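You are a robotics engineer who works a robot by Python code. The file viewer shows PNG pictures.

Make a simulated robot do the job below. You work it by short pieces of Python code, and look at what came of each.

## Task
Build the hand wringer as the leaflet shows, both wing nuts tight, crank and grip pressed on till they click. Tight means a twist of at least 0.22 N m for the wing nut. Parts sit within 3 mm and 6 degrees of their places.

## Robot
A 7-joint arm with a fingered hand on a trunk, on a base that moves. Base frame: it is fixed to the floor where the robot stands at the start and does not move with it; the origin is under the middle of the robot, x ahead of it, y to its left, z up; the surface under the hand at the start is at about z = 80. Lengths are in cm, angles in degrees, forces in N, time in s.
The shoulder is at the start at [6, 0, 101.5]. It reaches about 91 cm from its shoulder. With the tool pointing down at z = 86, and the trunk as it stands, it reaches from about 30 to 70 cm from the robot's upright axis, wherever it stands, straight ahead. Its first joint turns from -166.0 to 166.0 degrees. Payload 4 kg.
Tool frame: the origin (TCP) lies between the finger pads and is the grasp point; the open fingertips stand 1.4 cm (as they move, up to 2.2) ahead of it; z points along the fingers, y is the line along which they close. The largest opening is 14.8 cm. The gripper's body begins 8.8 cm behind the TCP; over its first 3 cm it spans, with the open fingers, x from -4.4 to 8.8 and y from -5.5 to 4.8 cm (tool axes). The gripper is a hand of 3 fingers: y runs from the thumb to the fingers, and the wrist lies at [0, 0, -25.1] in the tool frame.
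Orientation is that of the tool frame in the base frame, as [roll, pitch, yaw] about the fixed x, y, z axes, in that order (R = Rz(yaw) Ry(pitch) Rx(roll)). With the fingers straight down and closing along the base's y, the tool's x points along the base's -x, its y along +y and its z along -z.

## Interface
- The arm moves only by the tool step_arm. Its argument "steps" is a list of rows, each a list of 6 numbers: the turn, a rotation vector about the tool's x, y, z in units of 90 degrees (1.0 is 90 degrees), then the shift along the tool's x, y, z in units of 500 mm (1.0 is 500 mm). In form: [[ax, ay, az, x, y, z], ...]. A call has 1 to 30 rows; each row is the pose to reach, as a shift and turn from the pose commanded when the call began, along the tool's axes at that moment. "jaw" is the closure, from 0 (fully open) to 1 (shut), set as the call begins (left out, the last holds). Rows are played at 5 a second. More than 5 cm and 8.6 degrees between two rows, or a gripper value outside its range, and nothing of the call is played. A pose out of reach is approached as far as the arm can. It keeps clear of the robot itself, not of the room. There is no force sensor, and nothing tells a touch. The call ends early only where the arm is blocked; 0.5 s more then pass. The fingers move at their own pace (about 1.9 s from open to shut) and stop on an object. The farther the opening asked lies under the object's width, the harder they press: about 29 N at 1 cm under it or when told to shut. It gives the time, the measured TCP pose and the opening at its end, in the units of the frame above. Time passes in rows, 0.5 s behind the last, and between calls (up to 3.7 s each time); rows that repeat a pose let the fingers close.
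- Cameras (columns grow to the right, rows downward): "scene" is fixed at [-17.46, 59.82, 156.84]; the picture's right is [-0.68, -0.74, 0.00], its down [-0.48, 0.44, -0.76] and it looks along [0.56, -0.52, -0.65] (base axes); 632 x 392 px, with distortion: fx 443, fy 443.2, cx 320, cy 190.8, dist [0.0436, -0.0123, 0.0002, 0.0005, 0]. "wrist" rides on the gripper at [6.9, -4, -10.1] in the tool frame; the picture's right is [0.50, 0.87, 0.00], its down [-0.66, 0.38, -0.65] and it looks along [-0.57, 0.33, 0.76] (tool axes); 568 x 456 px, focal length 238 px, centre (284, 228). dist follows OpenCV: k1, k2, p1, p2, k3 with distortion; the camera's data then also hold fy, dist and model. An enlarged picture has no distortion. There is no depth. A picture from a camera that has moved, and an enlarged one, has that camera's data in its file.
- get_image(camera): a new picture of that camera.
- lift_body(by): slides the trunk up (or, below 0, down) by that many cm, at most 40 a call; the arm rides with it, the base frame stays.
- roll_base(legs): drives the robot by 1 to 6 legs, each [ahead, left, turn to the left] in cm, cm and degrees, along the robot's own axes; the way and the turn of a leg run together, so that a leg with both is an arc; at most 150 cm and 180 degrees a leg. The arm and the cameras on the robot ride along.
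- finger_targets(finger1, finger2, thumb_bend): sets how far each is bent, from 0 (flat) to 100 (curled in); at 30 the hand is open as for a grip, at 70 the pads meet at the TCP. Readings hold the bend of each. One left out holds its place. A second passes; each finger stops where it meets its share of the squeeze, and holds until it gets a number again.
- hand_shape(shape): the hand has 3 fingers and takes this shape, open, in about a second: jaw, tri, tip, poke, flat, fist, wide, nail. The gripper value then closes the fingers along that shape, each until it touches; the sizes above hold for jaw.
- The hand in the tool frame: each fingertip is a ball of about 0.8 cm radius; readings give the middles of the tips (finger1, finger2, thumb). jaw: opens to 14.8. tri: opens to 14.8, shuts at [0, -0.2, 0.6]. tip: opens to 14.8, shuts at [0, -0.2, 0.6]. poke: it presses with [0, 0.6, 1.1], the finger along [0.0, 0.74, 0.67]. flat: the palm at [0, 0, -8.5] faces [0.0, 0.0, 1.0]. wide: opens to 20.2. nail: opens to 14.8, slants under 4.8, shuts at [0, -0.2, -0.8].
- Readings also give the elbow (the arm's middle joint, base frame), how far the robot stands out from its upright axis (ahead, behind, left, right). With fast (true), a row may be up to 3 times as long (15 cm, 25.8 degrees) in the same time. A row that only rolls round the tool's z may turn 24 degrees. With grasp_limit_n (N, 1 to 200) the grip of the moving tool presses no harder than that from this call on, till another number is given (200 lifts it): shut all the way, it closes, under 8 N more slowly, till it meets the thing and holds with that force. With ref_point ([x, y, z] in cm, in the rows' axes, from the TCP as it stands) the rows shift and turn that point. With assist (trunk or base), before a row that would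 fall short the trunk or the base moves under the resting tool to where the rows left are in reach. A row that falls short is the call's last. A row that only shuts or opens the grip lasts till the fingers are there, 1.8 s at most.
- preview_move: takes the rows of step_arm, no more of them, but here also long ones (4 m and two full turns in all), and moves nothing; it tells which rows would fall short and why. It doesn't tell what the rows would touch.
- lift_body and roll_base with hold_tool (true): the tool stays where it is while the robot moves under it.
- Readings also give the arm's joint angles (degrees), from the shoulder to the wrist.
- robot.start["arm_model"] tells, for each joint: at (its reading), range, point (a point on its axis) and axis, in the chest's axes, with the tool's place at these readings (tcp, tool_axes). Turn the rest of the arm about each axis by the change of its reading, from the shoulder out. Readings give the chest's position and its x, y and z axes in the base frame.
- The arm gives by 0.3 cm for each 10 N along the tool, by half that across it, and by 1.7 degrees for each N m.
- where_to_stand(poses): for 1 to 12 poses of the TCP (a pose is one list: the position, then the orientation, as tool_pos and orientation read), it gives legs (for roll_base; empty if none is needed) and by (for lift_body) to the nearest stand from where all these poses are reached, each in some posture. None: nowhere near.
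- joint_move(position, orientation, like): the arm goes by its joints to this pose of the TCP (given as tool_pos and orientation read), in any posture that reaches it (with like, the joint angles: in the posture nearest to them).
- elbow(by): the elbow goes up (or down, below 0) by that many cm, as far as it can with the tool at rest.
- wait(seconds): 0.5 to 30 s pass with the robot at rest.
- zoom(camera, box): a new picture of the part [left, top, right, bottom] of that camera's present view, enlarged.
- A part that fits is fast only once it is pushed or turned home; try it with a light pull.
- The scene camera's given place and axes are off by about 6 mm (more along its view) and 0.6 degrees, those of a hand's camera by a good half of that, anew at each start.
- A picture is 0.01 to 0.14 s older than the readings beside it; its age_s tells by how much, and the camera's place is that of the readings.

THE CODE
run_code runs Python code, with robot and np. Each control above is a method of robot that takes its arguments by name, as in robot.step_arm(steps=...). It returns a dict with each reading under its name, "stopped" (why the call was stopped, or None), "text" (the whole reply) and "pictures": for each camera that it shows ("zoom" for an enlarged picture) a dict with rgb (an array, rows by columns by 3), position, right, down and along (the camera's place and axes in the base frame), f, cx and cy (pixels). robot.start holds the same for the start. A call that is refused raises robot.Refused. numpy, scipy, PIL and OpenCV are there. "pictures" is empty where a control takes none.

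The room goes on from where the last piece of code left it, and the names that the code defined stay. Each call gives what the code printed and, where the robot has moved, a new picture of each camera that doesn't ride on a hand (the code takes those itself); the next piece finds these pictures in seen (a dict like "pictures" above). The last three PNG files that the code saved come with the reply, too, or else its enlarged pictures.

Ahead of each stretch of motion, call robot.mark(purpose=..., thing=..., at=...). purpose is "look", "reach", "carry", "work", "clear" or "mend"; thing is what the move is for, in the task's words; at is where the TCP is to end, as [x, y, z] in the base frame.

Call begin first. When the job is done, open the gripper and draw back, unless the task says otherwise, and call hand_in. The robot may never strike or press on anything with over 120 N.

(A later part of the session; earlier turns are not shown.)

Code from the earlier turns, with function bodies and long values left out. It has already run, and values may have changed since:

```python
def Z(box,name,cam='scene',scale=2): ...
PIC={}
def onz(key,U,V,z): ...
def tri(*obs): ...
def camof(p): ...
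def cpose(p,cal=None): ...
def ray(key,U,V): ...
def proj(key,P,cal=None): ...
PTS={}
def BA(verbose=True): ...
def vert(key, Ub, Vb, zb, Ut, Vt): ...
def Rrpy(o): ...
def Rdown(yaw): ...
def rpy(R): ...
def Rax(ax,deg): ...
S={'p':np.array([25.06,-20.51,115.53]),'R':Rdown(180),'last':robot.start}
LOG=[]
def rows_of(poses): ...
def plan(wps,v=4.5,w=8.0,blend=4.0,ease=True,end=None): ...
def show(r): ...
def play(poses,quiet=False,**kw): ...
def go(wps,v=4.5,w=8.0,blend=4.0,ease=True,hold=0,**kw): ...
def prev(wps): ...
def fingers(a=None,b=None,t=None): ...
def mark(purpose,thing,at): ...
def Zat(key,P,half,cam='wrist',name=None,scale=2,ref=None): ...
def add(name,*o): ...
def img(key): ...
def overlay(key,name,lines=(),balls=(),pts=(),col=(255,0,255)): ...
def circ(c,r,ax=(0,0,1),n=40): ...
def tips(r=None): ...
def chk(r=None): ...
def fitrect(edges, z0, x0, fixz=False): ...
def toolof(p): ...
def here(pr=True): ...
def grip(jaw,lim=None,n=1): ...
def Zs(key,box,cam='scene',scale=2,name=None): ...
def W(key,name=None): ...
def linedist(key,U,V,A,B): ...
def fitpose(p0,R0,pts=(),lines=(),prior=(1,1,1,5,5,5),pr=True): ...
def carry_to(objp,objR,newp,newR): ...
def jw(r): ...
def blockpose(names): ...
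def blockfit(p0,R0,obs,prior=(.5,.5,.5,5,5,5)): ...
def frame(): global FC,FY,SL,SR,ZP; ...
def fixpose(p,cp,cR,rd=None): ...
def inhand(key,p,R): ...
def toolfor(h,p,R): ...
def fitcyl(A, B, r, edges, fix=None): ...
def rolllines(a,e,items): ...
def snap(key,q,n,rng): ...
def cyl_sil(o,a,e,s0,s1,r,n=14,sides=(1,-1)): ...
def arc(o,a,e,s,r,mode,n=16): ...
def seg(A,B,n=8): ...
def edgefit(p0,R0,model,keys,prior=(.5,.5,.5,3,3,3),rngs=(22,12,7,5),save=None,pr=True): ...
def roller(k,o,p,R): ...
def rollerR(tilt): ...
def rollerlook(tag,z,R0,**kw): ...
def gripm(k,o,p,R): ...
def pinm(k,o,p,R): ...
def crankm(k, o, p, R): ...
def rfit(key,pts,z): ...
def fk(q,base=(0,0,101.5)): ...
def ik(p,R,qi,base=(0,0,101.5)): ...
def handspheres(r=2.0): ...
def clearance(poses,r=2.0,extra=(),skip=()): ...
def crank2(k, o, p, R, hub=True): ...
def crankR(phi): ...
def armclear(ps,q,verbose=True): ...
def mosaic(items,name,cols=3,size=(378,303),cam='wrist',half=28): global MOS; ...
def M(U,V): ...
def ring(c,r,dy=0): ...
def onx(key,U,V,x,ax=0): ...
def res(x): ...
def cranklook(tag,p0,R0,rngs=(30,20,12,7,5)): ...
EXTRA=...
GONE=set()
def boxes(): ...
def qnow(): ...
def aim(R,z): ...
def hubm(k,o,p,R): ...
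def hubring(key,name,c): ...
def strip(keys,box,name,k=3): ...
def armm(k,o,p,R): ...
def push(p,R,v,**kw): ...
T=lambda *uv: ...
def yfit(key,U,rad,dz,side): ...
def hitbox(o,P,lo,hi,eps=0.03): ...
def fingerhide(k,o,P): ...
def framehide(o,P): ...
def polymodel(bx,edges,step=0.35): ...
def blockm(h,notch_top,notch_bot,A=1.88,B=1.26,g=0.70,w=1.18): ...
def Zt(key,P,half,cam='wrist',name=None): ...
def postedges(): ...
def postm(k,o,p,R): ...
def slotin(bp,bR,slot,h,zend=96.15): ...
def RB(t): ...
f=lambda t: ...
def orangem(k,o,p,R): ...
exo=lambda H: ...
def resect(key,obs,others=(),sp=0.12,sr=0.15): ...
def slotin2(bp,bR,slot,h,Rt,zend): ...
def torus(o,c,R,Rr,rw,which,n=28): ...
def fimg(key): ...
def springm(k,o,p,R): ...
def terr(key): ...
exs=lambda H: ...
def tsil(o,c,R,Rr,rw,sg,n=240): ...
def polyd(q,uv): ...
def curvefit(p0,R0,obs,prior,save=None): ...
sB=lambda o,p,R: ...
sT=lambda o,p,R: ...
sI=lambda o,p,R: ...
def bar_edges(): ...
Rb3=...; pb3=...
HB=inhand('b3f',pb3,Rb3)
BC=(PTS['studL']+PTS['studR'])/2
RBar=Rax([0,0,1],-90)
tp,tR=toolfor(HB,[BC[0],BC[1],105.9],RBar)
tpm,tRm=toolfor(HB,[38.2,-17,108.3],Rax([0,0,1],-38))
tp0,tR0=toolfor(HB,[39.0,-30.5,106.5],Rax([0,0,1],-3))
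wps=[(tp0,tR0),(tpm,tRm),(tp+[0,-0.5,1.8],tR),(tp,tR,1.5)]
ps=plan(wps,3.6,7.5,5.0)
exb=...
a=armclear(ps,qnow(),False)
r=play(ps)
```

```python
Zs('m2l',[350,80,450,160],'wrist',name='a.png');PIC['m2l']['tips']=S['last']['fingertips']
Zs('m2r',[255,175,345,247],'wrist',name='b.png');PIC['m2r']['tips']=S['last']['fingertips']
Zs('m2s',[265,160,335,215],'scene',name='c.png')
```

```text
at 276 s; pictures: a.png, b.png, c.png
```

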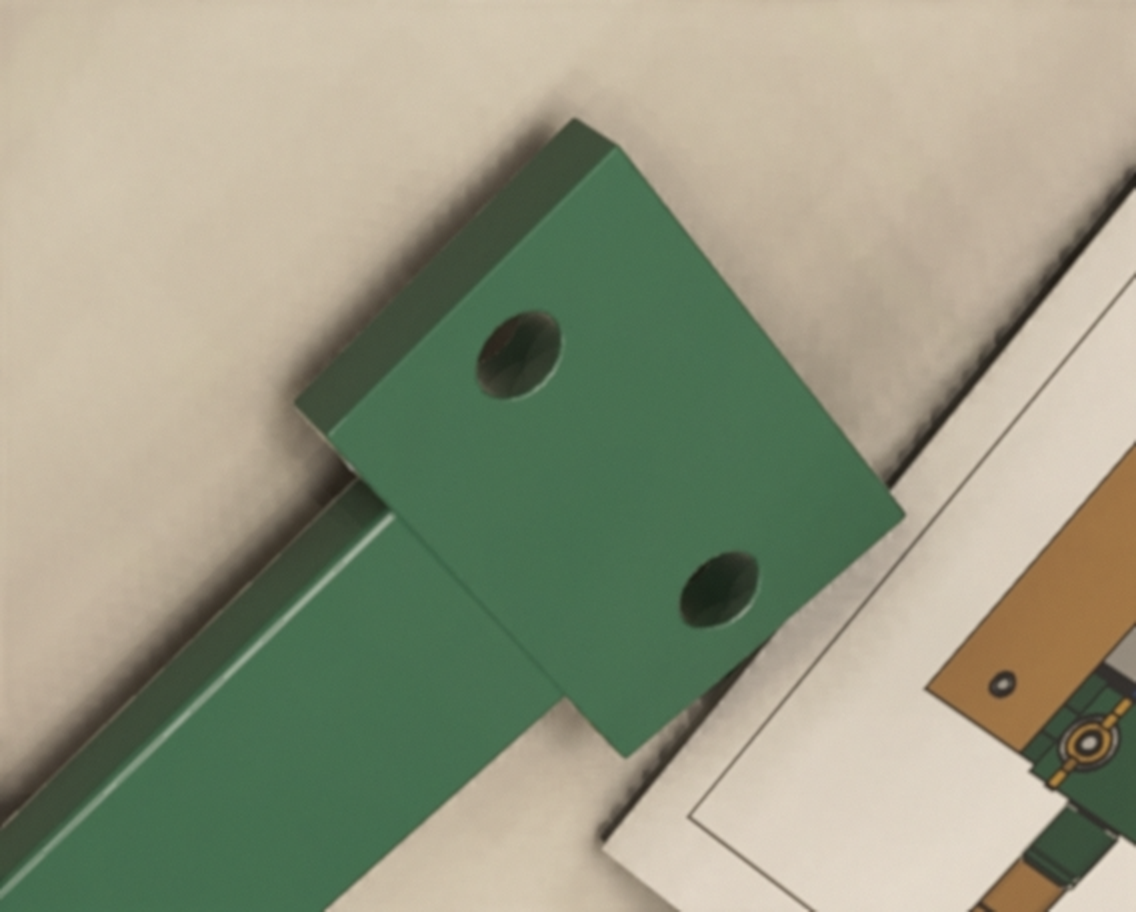

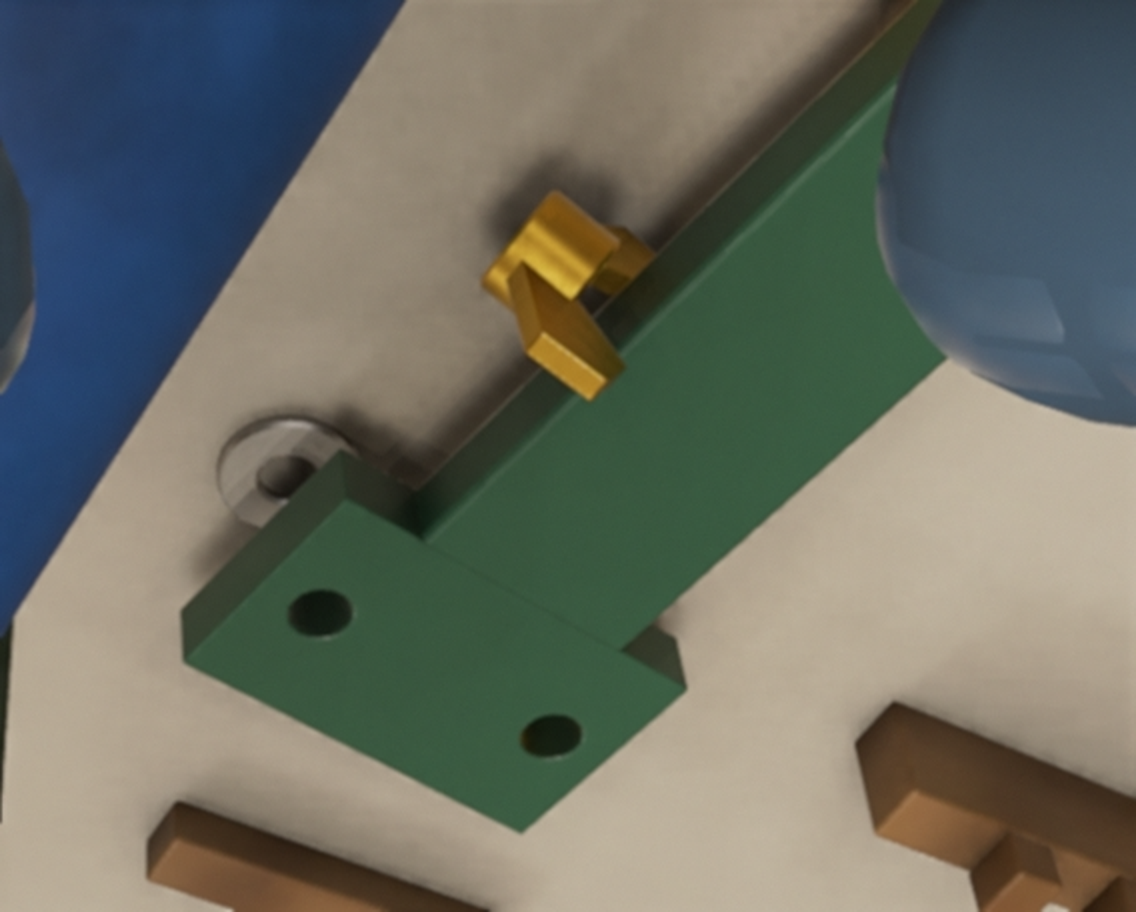

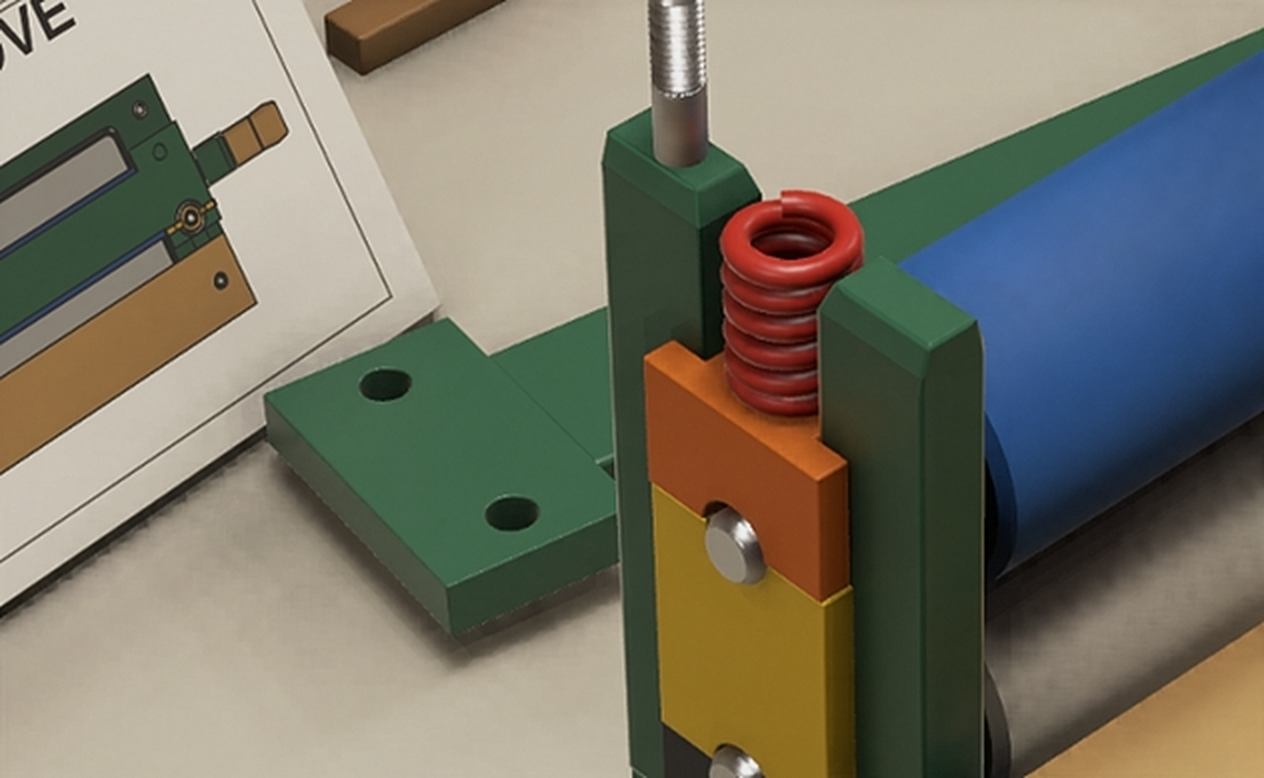

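```python
ptsb=[((-12.5,-2.3,0),'m2l',519,354),((-12.5,2.3,0),'m2l',719,589),((-14.5,-3.4,0),'m2l',618,146),((-14.5,3.4,0),'m2l',906,514),((-10.5,3.4,0),'m2l',626,759),((-10.5,-3.4,0),'m2l',328,434),((-14.5,-3.4,-1.2),'m2l',575,117),((-10.5,-3.4,-1.2),'m2l',295,402),
((12.5,-2.3,0),'m2r',321,612),((12.5,2.3,0),'m2r',551,735),((10.5,-3.4,0),'m2r',346,500),((14.5,-3.4,0),'m2r',185,661),((14.5,3.4,0),'m2r',522,832),((10.5,3.4,0),'m2r',687,688),((10.5,-3.4,-1.2),'m2r',342,450),((14.5,-3.4,-1.2),'m2r',182,612),
((-12.5,2.3,0),'m2s',385,384),((-12.5,-2.3,0),'m2s',511,513),((-14.5,3.4,0),'m2s',266,397),((-14.5,-3.4,0),'m2s',447,586),((-10.5,3.4,0),'m2s',449,316),((-14.5,-3.4,-1.2),'m2s',452,637)]
pb5,Rb5=fitpose([50,-6,82],Rax([0,0,1],-98),pts=ptsb,prior=(5,5,5,20,20,20))
for L in [(-14.5,-3.4,-1.2),(-14.5,3.4,-1.2),(14.5,-3.4,-1.2),(14.5,3.4,-1.2),(0,-2,-1.2),(0,2,-1.2),(6,-2,-1.2)]: print(L,pb5+Rb5@np.array(L))
print('leaflet now',onz('m1t',475,727,80.1),onz('m1t',935,413,80.1),onz('m2l',603,846,80.1),onz('m1t',325,590,80.1))
print([k for k in PIC if camof(PIC[k])=='scene'][:12])
print('leaflet before',onz('lf2',319,790,80.1), onz('lf1',1022,571,80.1))
print('washer',onz('m2r',288,477,80.28),PTS['washR'])
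print('nut hub',onz('m2r',550,250,80.9),'wing tip',onz('m2r',605,385,82.6),onz('m2r',605,385,83.2))
```

```text
pos [50.56 -6.07 82.32] rpy [ -2.82  -0.64 -99.43] delta [ 0.56 -0.07  0.32 -0.2   2.88 -1.45] sd [0.01 0.01 0.02 0.08 0.2  0.06] 
 res [ 0.8  1.2  0.3  0.6  1.4 -0.3  1.4  0.7 -0.1  0.8 -0.5  1.7  0.2 -1.2 -1.7 -0.1  0.4  1.1  0.8 -0.   1.  -0.5 -1.5  1.7 -0.1  0.8  1.9 -0.3 -0.3 -2.5 -1.6
 -1.2  0.8  1.4  1.1 -0.1 -1.5 -0.   0.4  0.2  0.6  1.4  0.9  0.6]
(-14.5, -3.4, -1.2) [49.53  8.79 81.13]
(-14.5, 3.4, -1.2) [56.23  7.68 80.79]
(14.5, -3.4, -1.2) [ 44.78 -19.81  81.45]
(14.5, 3.4, -1.2) [ 51.47 -20.93  81.12]
(0, -2, -1.2) [48.53 -5.74 81.22]
(0, 2, -1.2) [52.47 -6.4  81.02]
(6, -2, -1.2) [ 47.55 -11.66  81.29]
leaflet now [53.56 44.29 80.1 ] [57.95  2.44 80.1 ] [57.78  2.46 80.1 ] [72.16 46.28 80.1 ]
['s_fl', 's_fl2', 's_fr', 's_fr2', 's_hand', 's_tr1', 's_tr2', 's_cr', 's_gb', 's_ro1', 's_ro2', 's_or']
leaflet before [53.63 44.86 80.1 ] [52.44  2.91 80.1 ]
washer [ 45.49 -17.57  80.28] [ 45.58 -17.58  80.31]
nut hub [ 46.54 -11.78  80.9 ] wing tip [ 47.66 -12.41  82.6 ] [ 47.36 -12.04  83.2 ]
at 276 s; pictures: none, as the robot has not moved
```

```python
r=robot.get_image(camera='wrist');print({k:v for k,v in r.items() if k in('bend','fingertips','clock')})
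def lat(t):
    t=np.array(t);out=[]
    for i,az in enumerate((30,150,270)):
        e=np.array([np.cos(np.radians(az)),np.sin(np.radians(az))]);n=np.array([-e[1],e[0]])
        out.append((round(float(t[i,:2]@e),2),round(float(t[i,:2]@n),2),round(float(t[i,2]),2)))
    return out
for i,(p_,R_,r) in enumerate(LOG):
    L=lat(r['fingertips']);b=r['bend'];nom=[8.2-0.185*(x-30) for x in b]
    d=[round(L[j][0]-nom[j],2) for j in range(3)]
    if max(abs(x[1]) for x in L)>0.2 or max(d)>0.35:
        print(i,r['clock'],b,'lat',[x[1] for x in L],'dr',d,'z',[x[2] for x in L],np.round(p_,0))
```

```text
{}
3 10.4 [35.0, 32.0, 30.0] lat [0.15, 0.02, 0.01] dr [0.08, 0.04, 0.36] z [0.53, 0.65, 0.5] [32. 37. 83.]
4 15.3 [40.0, 39.0, 33.0] lat [0.27, -0.14, -0.03] dr [-0.13, -0.06, 0.88] z [0.79, 0.94, 0.41] [38.  1. 86.]
5 16.3 [40.0, 39.0, 33.0] lat [0.17, -0.15, -0.03] dr [0.01, 0.01, 0.88] z [0.76, 0.93, 0.41] [38.  1. 84.]
10 26.0 [51.0, 51.0, 56.0] lat [0.02, 0.12, 0.08] dr [-0.02, 0.04, 0.6] z [0.6, 0.58, 0.9] [60. -4. 86.]
11 30.7 [51.0, 51.0, 56.0] lat [0.02, -0.02, 0.08] dr [-0.02, -0.05, 0.6] z [0.6, 0.59, 0.9] [30. -0. 95.]
12 32.0 [52.0, 52.0, 56.0] lat [-0.06, 0.09, 0.08] dr [0.07, 0.01, 0.6] z [0.57, 0.66, 0.9] [30. -0. 94.]
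13 32.9 [52.0, 52.0, 56.0] lat [-0.06, 0.09, 0.08] dr [0.07, 0.01, 0.6] z [0.57, 0.66, 0.9] [30. -0. 93.]
17 44.3 [67.0, 66.0, 61.0] lat [0.27, -0.1, -0.07] dr [0.06, -0.14, 0.32] z [0.58, 0.65, 0.7] [ 35.  14. 104.]
18 46.5 [67.0, 66.0, 60.0] lat [0.27, -0.1, -0.07] dr [0.06, -0.14, 0.13] z [0.58, 0.65, 0.7] [35. 14. 96.]
21 57.3 [67.0, 67.0, 61.0] lat [0.21, -0.17, 0.0] dr [0.03, 0.12, 0.35] z [0.55, 0.69, 0.73] [ 35. -11. 104.]
22 59.6 [67.0, 67.0, 61.0] lat [0.21, -0.17, 0.0] dr [0.03, 0.12, 0.35] z [0.55, 0.69, 0.73] [ 35. -11.  96.]
25 69.2 [50.0, 50.0, 61.0] lat [0.03, -0.01, 0.02] dr [0.03, 0.14, 1.07] z [0.61, 0.49, 1.18] [ 61. -30.  88.]
26 72.4 [50.0, 50.0, 61.0] lat [0.16, 0.1, 0.02] dr [-0.01, 0.08, 1.07] z [0.64, 0.58, 1.18] [ 36.   0. 103.]
27 74.3 [50.0, 50.0, 61.0] lat [0.12, 0.1, 0.02] dr [-0.12, 0.08, 1.07] z [0.58, 0.58, 1.18] [36.  0. 93.]
28 75.9 [51.0, 50.0, 60.0] lat [0.03, 0.17, 0.04] dr [0.1, -0.03, 0.94] z [0.65, 0.61, 1.14] [36.  0. 91.]
38 95.1 [69.0, 64.0, 65.0] lat [-0.08, 0.22, 0.04] dr [0.35, 0.03, -0.41] z [0.33, 0.62, 0.32] [45. 30. 84.]
45 108.7 [71.0, 77.0, 85.0] lat [-1.56, -1.06, 0.01] dr [-0.18, -0.29, 1.88] z [0.52, -0.06, 0.4] [ 35. -20.  91.]
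48 124.9 [65.0, 65.0, 64.0] lat [0.32, -0.28, -0.03] dr [-0.06, -0.0, 0.34] z [0.74, 0.66, 0.69] [ 66. -13.  83.]
49 127.8 [66.0, 65.0, 63.0] lat [0.3, -0.01, -0.03] dr [0.06, 0.02, 0.25] z [0.51, 0.62, 0.74] [ 40. -21.  84.]
50 128.9 [66.0, 65.0, 63.0] lat [0.3, -0.01, -0.01] dr [0.06, 0.02, 0.17] z [0.51, 0.62, 0.59] [ 39. -19.  84.]
51 130.4 [66.0, 65.0, 63.0] lat [0.3, -0.02, -0.01] dr [0.06, -0.0, 0.17] z [0.51, 0.68, 0.59] [ 39. -18.  84.]
55 141.4 [63.0, 63.0, 69.0] lat [0.04, 0.03, -0.05] dr [-0.34, -0.03, 0.64] z [1.02, 0.98, 0.88] [ 35. -14.  91.]
56 142.2 [63.0, 62.0, 69.0] lat [0.04, 0.03, -0.05] dr [-0.34, -0.22, 0.64] z [1.02, 0.98, 0.88] [ 35. -15.  91.]
62 154.4 [65.0, 65.0, 67.0] lat [0.02, 0.04, -0.04] dr [0.15, 0.01, 0.43] z [0.68, 0.69, 0.85] [ 35. -16.  91.]
70 176.4 [67.0, 66.0, 61.0] lat [0.16, -0.09, 0.01] dr [0.13, 0.01, 0.37] z [0.57, 0.7, 0.76] [ 35. -13. 106.]
78 198.4 [50.0, 50.0, 61.0] lat [-0.02, -0.02, -0.01] dr [0.01, 0.03, 1.04] z [0.67, 0.72, 1.06] [ 69. -30.  88.]
79 202.9 [51.0, 51.0, 61.0] lat [0.04, -0.11, -0.01] dr [0.1, 0.05, 1.04] z [0.62, 0.77, 1.06] [36.  1. 99.]
80 204.4 [49.0, 48.0, 62.0] lat [0.31, -0.21, -0.04] dr [-0.02, -0.06, 0.89] z [0.65, 0.45, 1.08] [36.  1. 97.]
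81 206.1 [49.0, 48.0, 62.0] lat [0.31, -0.31, 0.04] dr [0.02, -0.06, 0.84] z [0.67, 0.46, 1.01] [36.  1. 97.]
82 207.0 [48.0, 48.0, 62.0] lat [0.37, -0.45, 0.04] dr [-0.07, 0.13, 0.84] z [0.47, 0.63, 1.01] [36.  1. 97.]
87 222.0 [66.0, 66.0, 61.0] lat [0.16, -0.22, 0.03] dr [-0.04, -0.02, 0.36] z [0.56, 0.62, 0.71] [ 35. -11. 104.]
88 223.7 [66.0, 66.0, 61.0] lat [0.24, -0.26, 0.03] dr [-0.12, -0.15, 0.36] z [0.61, 0.59, 0.71] [ 35. -11. 100.]
105 269.2 [51.0, 51.0, 61.0] lat [0.66, -0.73, 0.06] dr [0.01, -0.15, -0.05] z [0.62, 0.66, 0.66] [ 39. -31.  84.]
106 275.1 [56.0, 54.0, 62.0] lat [0.28, -0.0, 0.04] dr [0.02, 0.08, -0.15] z [0.53, 0.69, 0.46] [ 35.   1. 106.]
at 276 s; pictures: none, as the robot has not moved
```

```python
GONE|={'nut1','bar'}
EXTRA['postsprings']=([34,-13,98],[36.6,14.2,101])
Hn=(np.array([0,-0.55,-0.3]),np.array([[-1,0,0],[0,1,0],[0,0,-1.]]))
Gp,GR=toolfor(Hn,pb5,Rb5);print(Gp,rpy(GR))
hov=Gp-GR[:,2]*5
wps=[(np.array([47.5,-4.5,104.5]),GR),(hov-GR[:,2]*6,GR),(hov,GR)]
ps=plan(wps,4.5,8,4.0)
clearance(ps+[(Gp,GR)],5.2)
r=robot.preview_move(steps=rows_of(ps));print(r['text'][:60])
a=armclear(ps+[(Gp,GR)],qnow(),False);print([round(float(x[2]),1) for x in a])
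mark('mend','top bar',Gp)
r=play(ps,jaw=jw(5.2),grasp_limit_n=15)
W('m3','a.png')
Zt('m3n',[47,-12,81.5],55,'wrist','b.png')
Zt('m3s',[52.5,-6,81.5],110,'wrist','c.png')
```

```text
[51.09 -6.16 81.99] [-177.18    0.64   80.57]
{'table': (0.3, 8), 'postsprings': (2.8, 1)} 9
every row is in reach
fingertips at the last pose, as now be
[16.2, 16.2, 16.2, 16.2, 16.2, 16.0, 14.2, 12.9, 9.6]
t 278.2 pos [51.46 -6.37 87.08] ori [-177.3, 0.6, 80.7] | err [ 0.12 -0.23  0.09] [ 0.02 -0.12  0.13] | open 8.76 bend [46.0, 46.0, 46.0] | q [24.3, 30.3, 21.9, 99.5, -13.6, 55.6, 12.5] trunk [-45.0, 14.0] stopped None
at 278 s; pictures: scene, a.png, b.png, c.png
```

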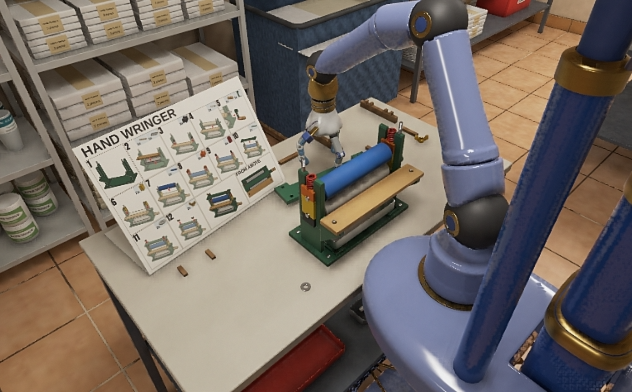

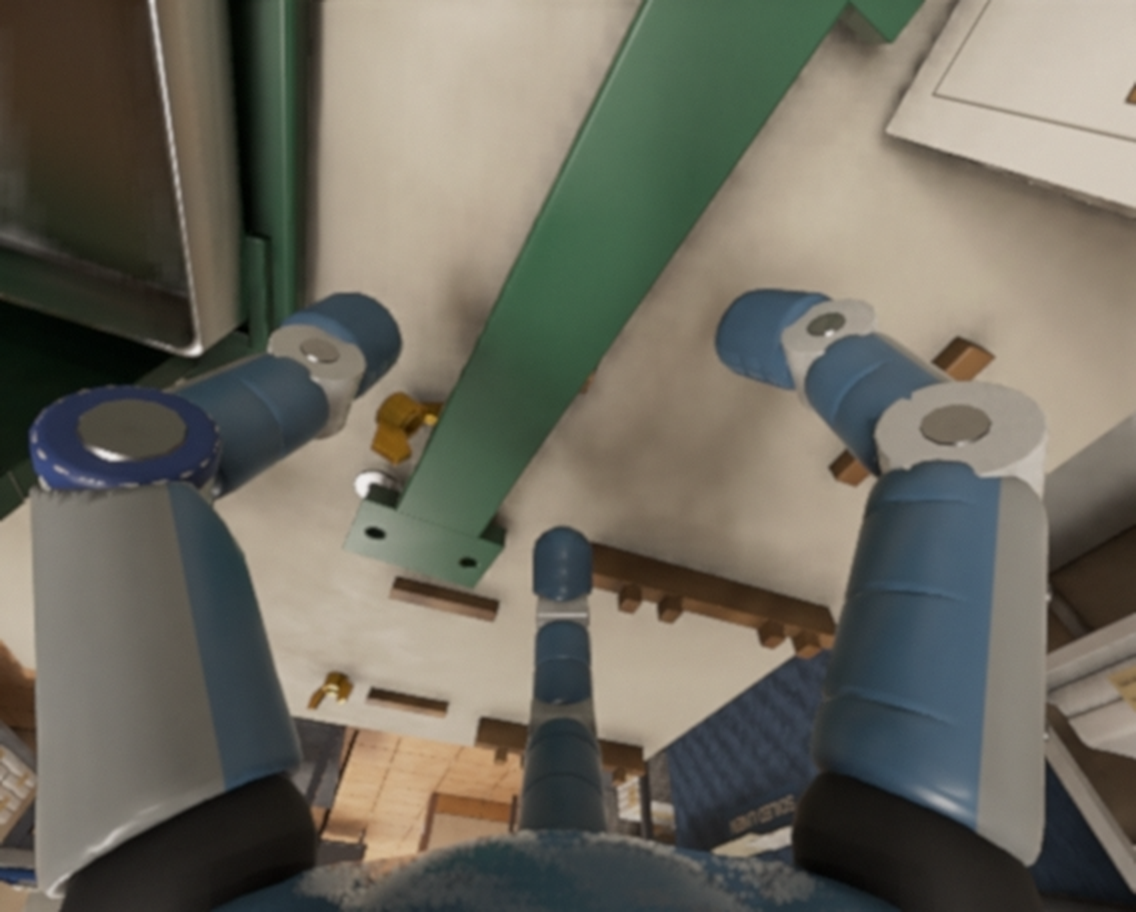

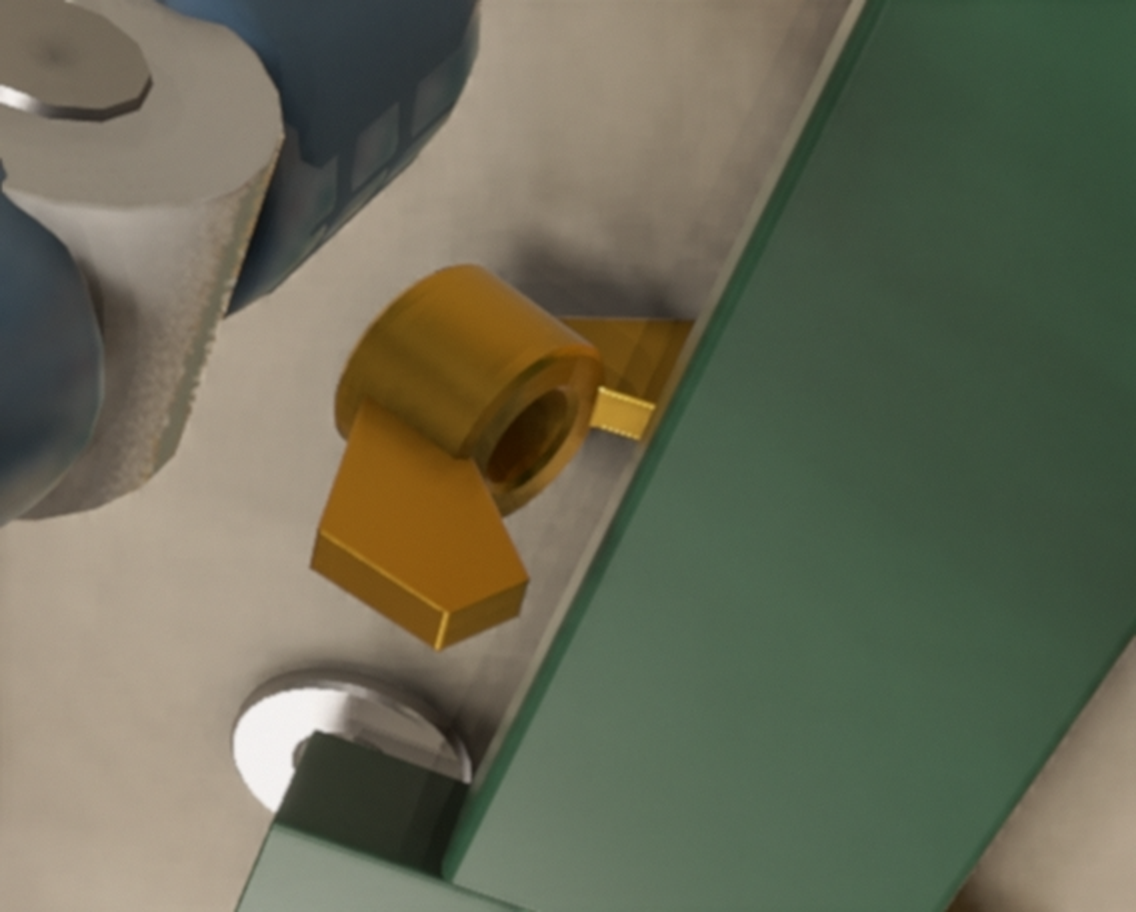

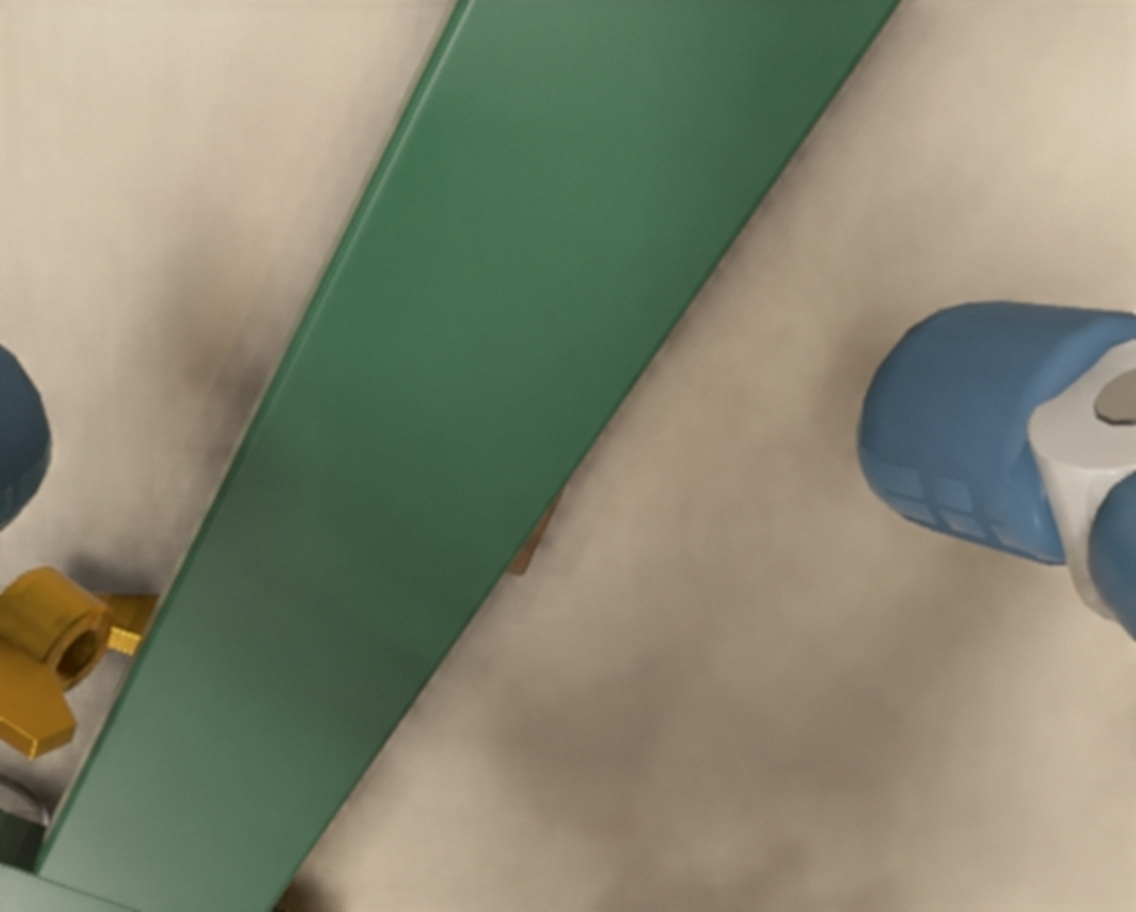

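```python
Zt('m3f',pb5+Rb5@np.array([12,0,0]),60,'wrist','a.png')
cor={'A':((358,402),(521,264)),'B':((319,529),(540,334)),'C':((443,613),(605,383)),'D':((528,579),(625,366)),'E':((472,460),(574,299)),'Bp':((311,567),(527,353)),'Cp':((438,651),(591,401))}
for n,(a,b) in cor.items(): print(n,tri(('m3n',*a),('m2r',*b)))
print('support corner',onz('m3s',524,574,81.03),onz('m3s',557,503,81.03))
print(terr('m3f'))
Zat('n2s',np.array([44.78,-40,81]),10,'scene','b.png')
Zt('n2w',[44.78,-40,81],14,'wrist','c.png')
```

```text
A (array([ 45.63, -11.3 ,  82.43]), [0.0035574354282835335, 0.0035574354282969347])
B (array([ 45.83, -11.35,  83.8 ]), [0.006996212649511469, 0.006996212649509915])
C (array([ 46.82, -11.38,  84.22]), [0.007606659456742151, 0.007606659456739556])
D (array([ 47.23, -11.41,  83.61]), [0.01056767992944589, 0.010567679929438979])
E (array([ 46.51, -11.39,  82.57]), [0.011785750866847279, 0.011785750866850003])
Bp (array([ 45.82, -11.68,  83.84]), [0.0031897064560607123, 0.0031897064560424924])
Cp (array([ 46.83, -11.74,  84.22]), [0.004910821922698571, 0.004910821922691517])
support corner [52.79 -8.26 81.03] [52.79 -6.96 81.03]
[ 0.04 -0.12  0.03]
at 278 s; pictures: a.png, b.png, c.png
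```

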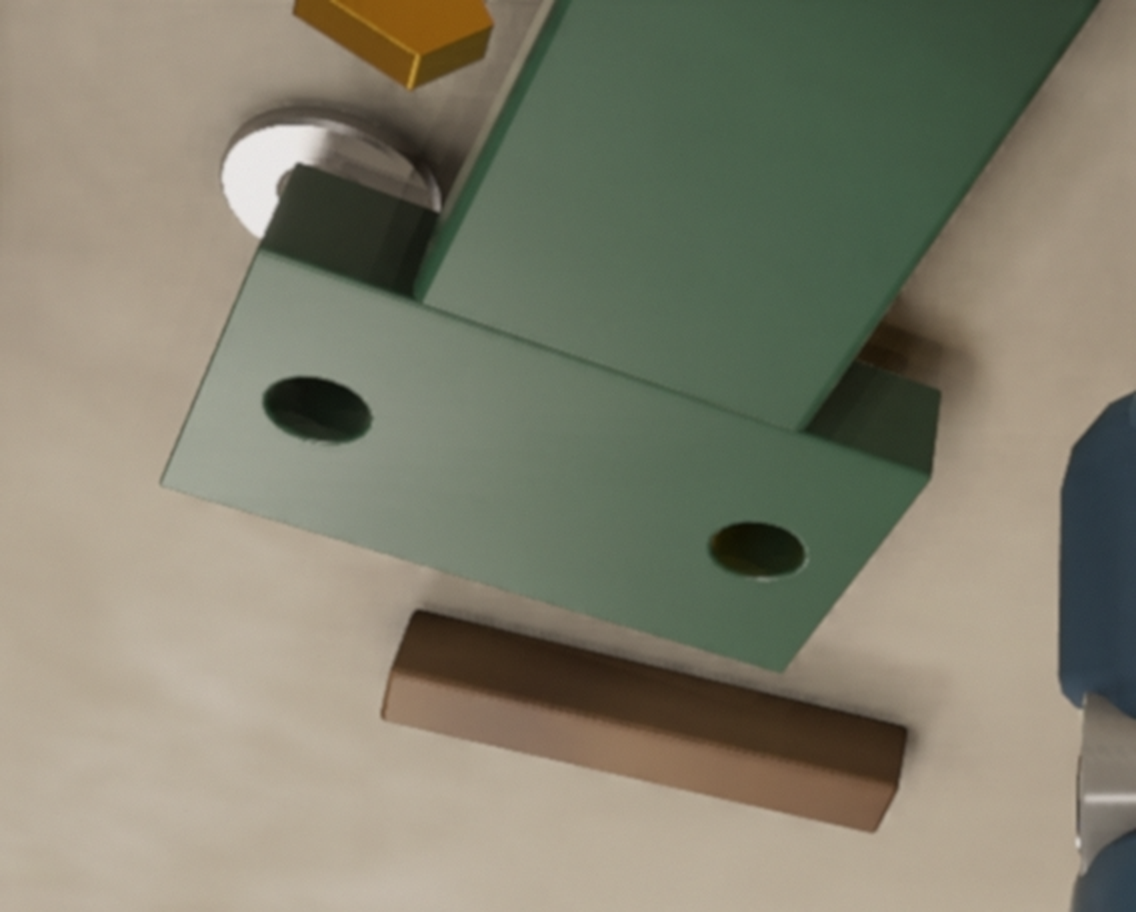

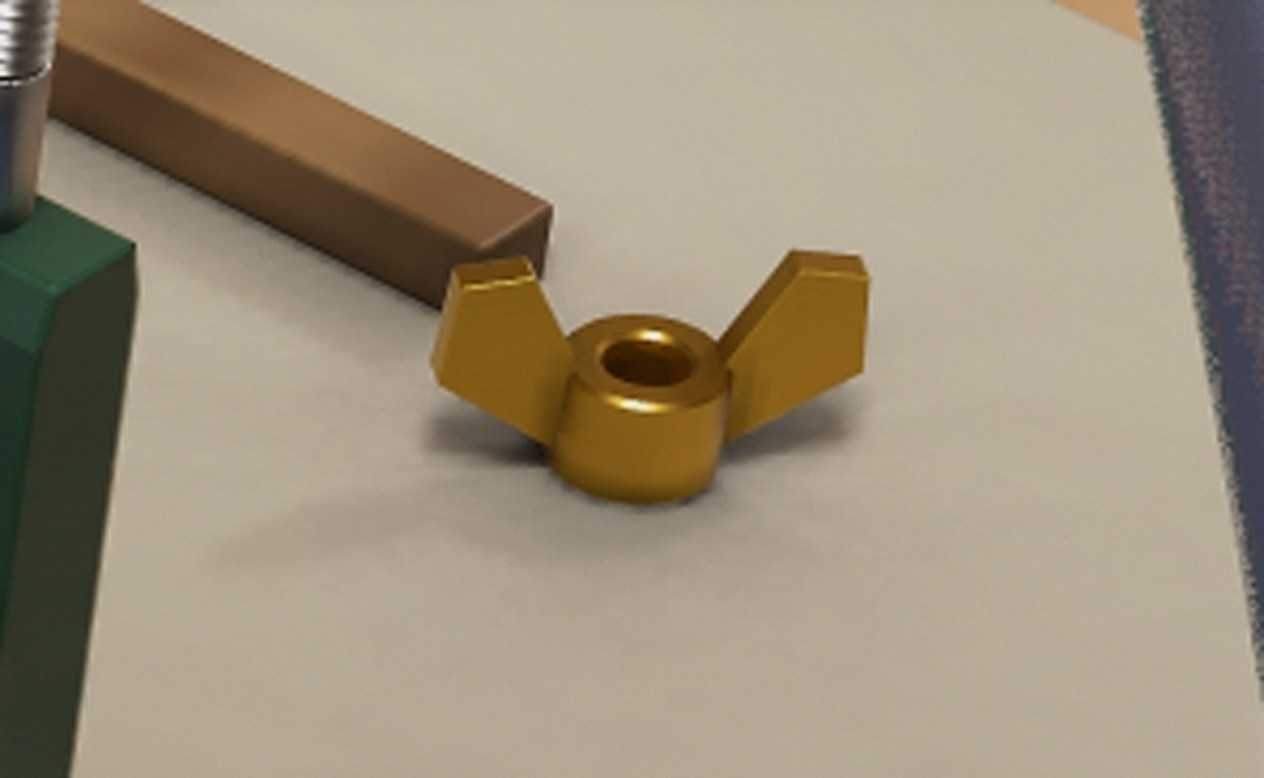

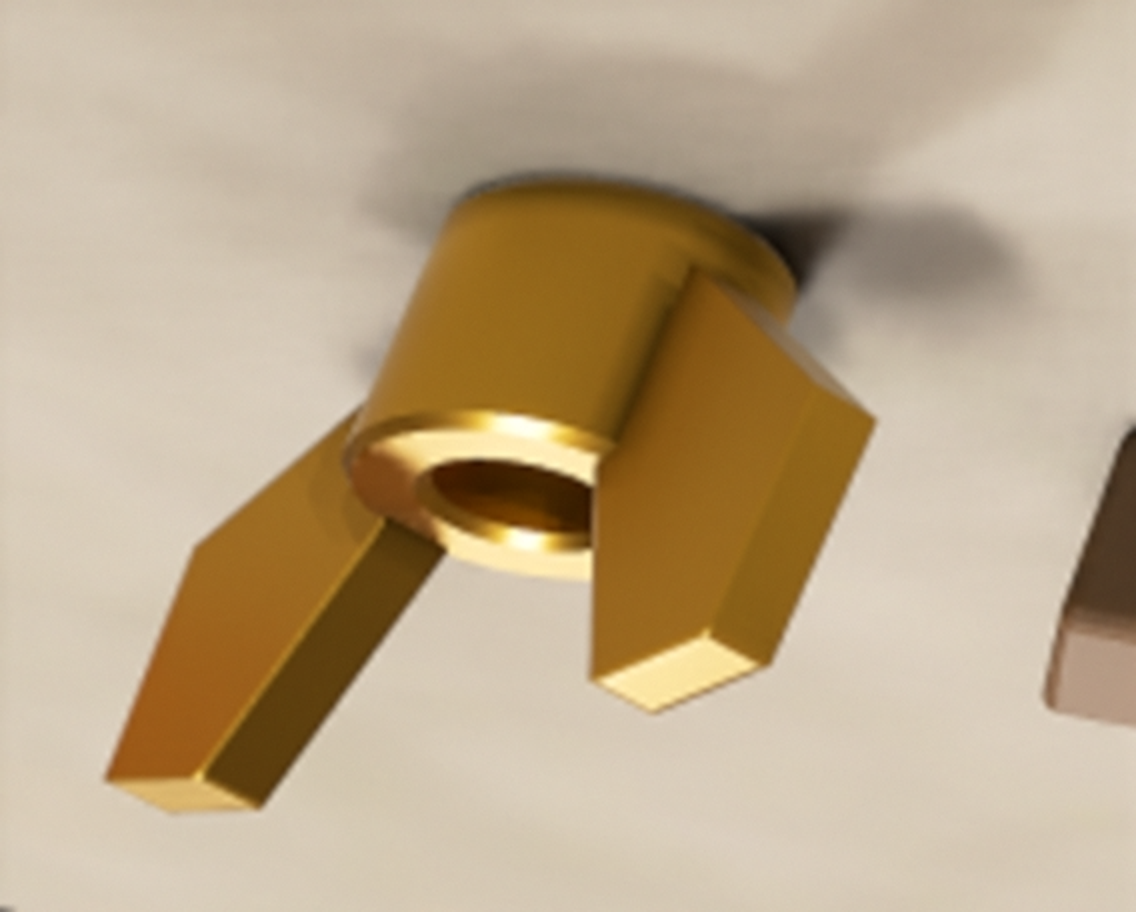

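```python
pb6,Rb6=fitpose(pb5,Rb5,pts=[((12.5,-2.3,0),'m3f',317,409),((12.5,2.3,0),'m3f',757,549),((10.5,-3.4,0),'m3f',261,248),((14.5,-3.4,0),'m3f',161,485),((14.5,3.4,0),'m3f',782,671),((10.5,3.4,0),'m3f',931,477),((10.5,-3.4,-1.2),'m3f',298,164),((10.5,3.4,-1.2),'m3f',941,391),((-10.5,3.4,0),'m3',892,42)],lines=[((-10,2,0),(10,2,0),'m3s',900,0),((-10,2,0),(10,2,0),'m3s',275,910)],prior=(.2,.2,.1,.5,.3,.3))
Hn=(np.array([0,-0.68,-0.3]),Hn[1])
Gp,GR=toolfor(Hn,(pb5+pb6)/2,Rb5);print(Gp,rpy(GR))
assert np.linalg.norm(pb6-pb5)<0.4
go([(Gp-GR[:,2]*1.5,GR),(Gp,GR,1.0)],v=2.5,blend=0.5)
r=fingers(52,52,62);print(lat(r['fingertips']))
W('m4','a.png')
Zt('m4f',pb5+Rb5@np.array([9,0,0]),110,'wrist','b.png')
Zt('m4s',pb5,30,'scene','c.png')
```

```text
pos [50.48 -6.13 82.37] rpy [ -2.62  -0.32 -99.2 ] delta [-0.08 -0.07  0.05  0.28 -0.24  0.23] sd [0.02 0.04 0.05 0.25 0.2  0.1 ] 
 res [ 0.7  0.6  0.1  0.2 -1.1  0.5 -0.4  0.7  0.2  0.9  0.5  0.2 -0.2 -1.6  0.8 -1.5 -1.2  1.1 -0.6  1.2]
[51.17 -6.21 82.01] [-177.18    0.64   80.57]
t 279.4 pos [51.21 -6.36 82.01] ori [-177.5, 0.6, 80.8] | err [ 0.04 -0.15 -0.  ] [-0.02 -0.32  0.23] | open 8.76 bend [46.0, 46.0, 46.0] | q [22.8, 34.8, 19.9, 102.2, -15.6, 48.4, 14.1] trunk [-45.0, 14.0] stopped None
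t 280.6 pos [51.19 -6.35 82.03] ori [-177.5, 0.5, 80.8] | err [ 0.02 -0.14  0.02] [ 0.08 -0.34  0.23] | open 4.75 bend [51.0, 51.0, 61.0] | q [22.8, 34.8, 19.9, 102.3, -15.6, 48.4, 14.0] trunk [-45.0, 14.0] stopped None
tips [[3.63, 2.43, 0.68], [-3.63, 2.53, 0.57], [0.04, -2.73, 0.67]]
[(4.36, 0.29, 0.68), (4.41, -0.38, 0.57), (2.73, 0.04, 0.67)]
at 281 s; pictures: scene, a.png, b.png, c.png
```

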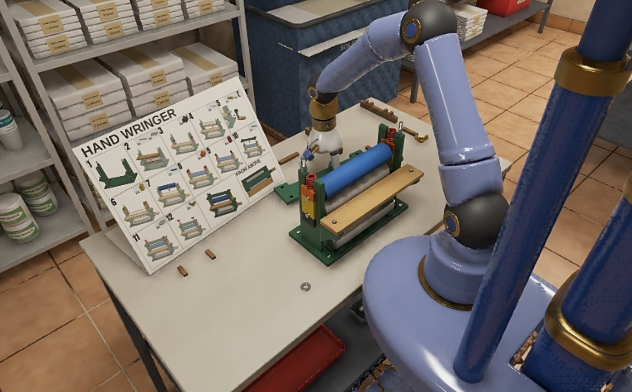

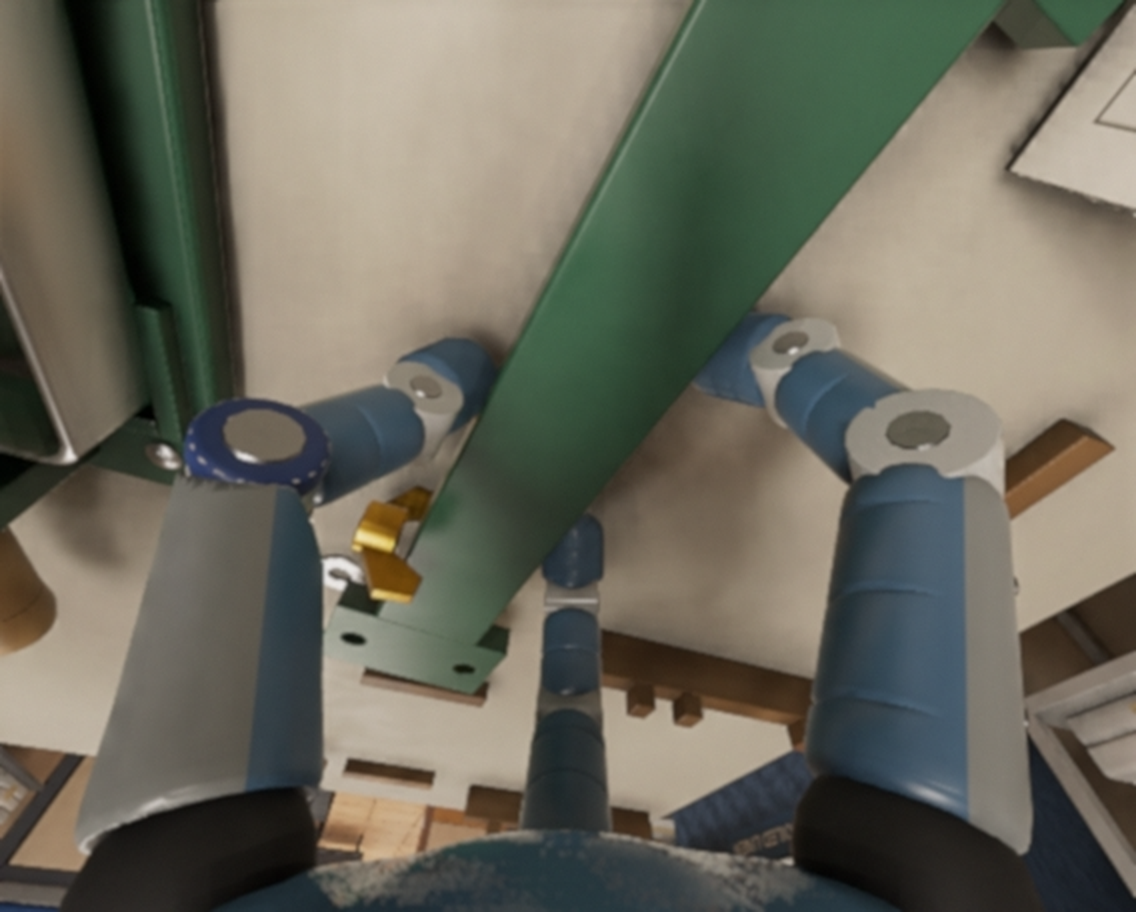

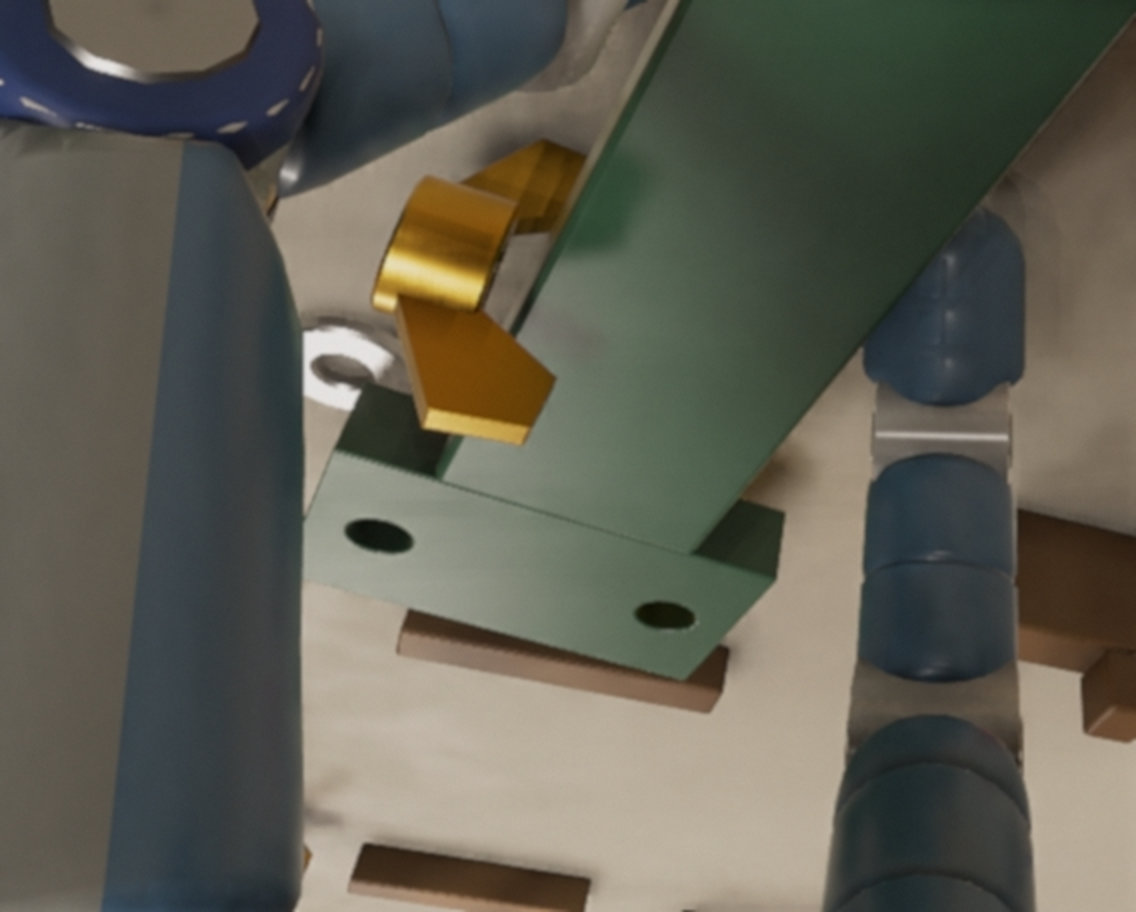

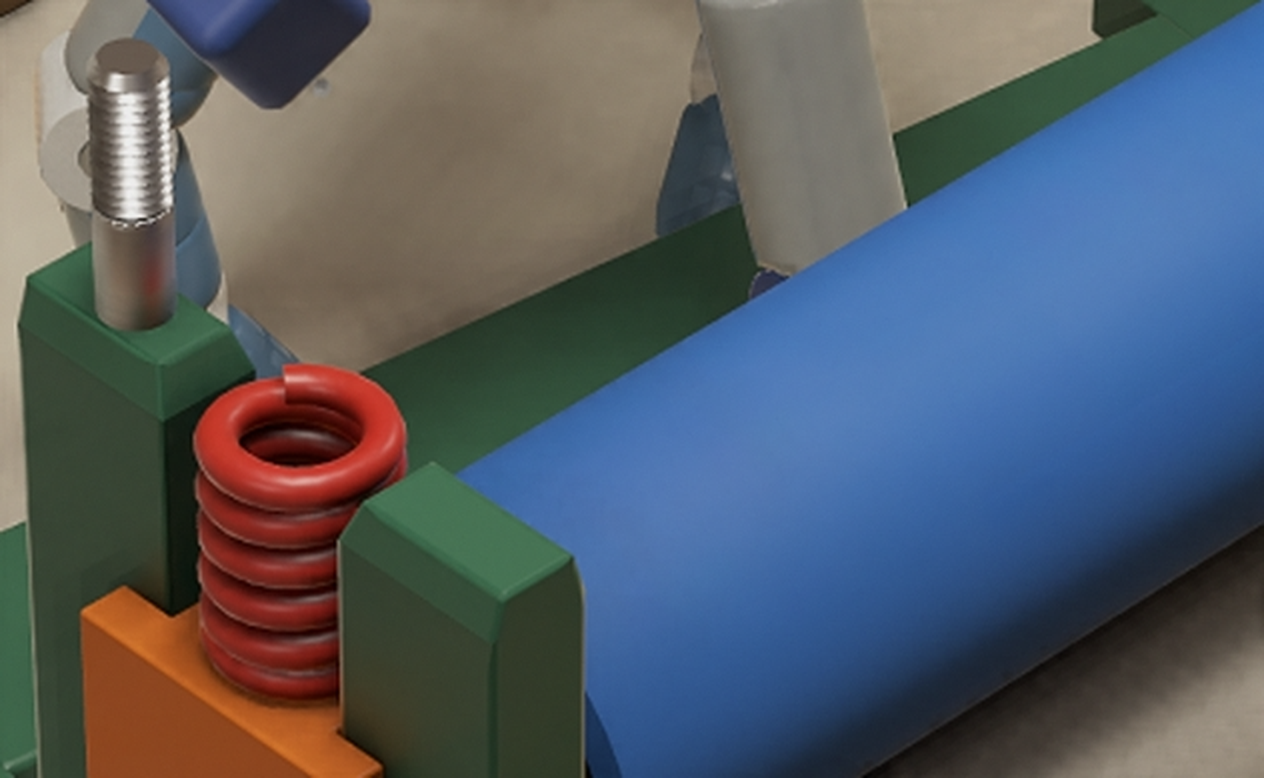

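```python
pb7,Rb7=fitpose(pb5,Rb5,pts=[((12.5,-2.3,0),'m4f',379,536),((12.5,2.3,0),'m4f',664,615),((10.5,-3.4,0),'m4f',337,449),((14.5,3.4,0),'m4f',684,680),((10.5,3.4,0),'m4f',776,578),((10.5,-3.4,-1.2),'m4f',363,382),((10.5,3.4,-1.2),'m4f',785,513),((-10.5,3.4,0),'m4',1078,45),((-10.5,3.4,-1.2),'m4',1024,48)],lines=[((-10,2,0),(10,2,0),'m4',1003,5),((-10,2,0),(10,2,0),'m4',755,308)],prior=(.5,.5,.5,3,3,3))
h=inhand('m4f',pb7,Rb7);print(h[0],h[1].round(3));tb=(np.array(PIC['m4f']['tips'])-h[0])@h[1];print(tb)
assert (tb[:,2]<-0.65).all()
r=go([(S['p']+[0,0,4.5],S['R'])],v=0.7);print(lat(r['fingertips']))
W('m5','a.png')
Zt('m5f',pb5+Rb5@np.array([9,0,0])+[0,0,4],110,'wrist','b.png')
```

```text
pos [50.82 -6.22 82.42] rpy [  0.24  -0.38 -97.68] delta [ 0.26 -0.16  0.1  -0.2  -3.06  1.78] sd [0.05 0.06 0.06 0.39 0.35 0.23] 
 res [ 0.3  0.3  0.4  0.3 -2.3  0.4  0.3 -0.3  0.2  1.3  0.8 -1.1  0.6 -1.2  0.1  0.7 -0.6  0.1  0.   0.4]
[ 0.   -0.35 -0.41] [[-1.    0.03 -0.  ]
 [ 0.03  1.   -0.05]
 [ 0.   -0.05 -1.  ]]
[[-3.55  2.82 -1.24]
 [ 3.71  2.73 -1.12]
 [-0.1  -2.43 -0.96]]
t 283.2 pos [51.28 -6.19 86.44] ori [-177.5, 0.6, 80.8] | err [ 0.11  0.02 -0.07] [-0.02 -0.32  0.23] | open 4.66 bend [51.0, 51.0, 61.0] | q [23.7, 30.3, 21.1, 100.4, -13.3, 54.4, 12.3] trunk [-45.0, 14.0] stopped None
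[(4.25, 0.19, 0.62), (4.24, -0.33, 0.66), (2.73, 0.04, 0.67)]
at 283 s; pictures: scene, a.png, b.png
```

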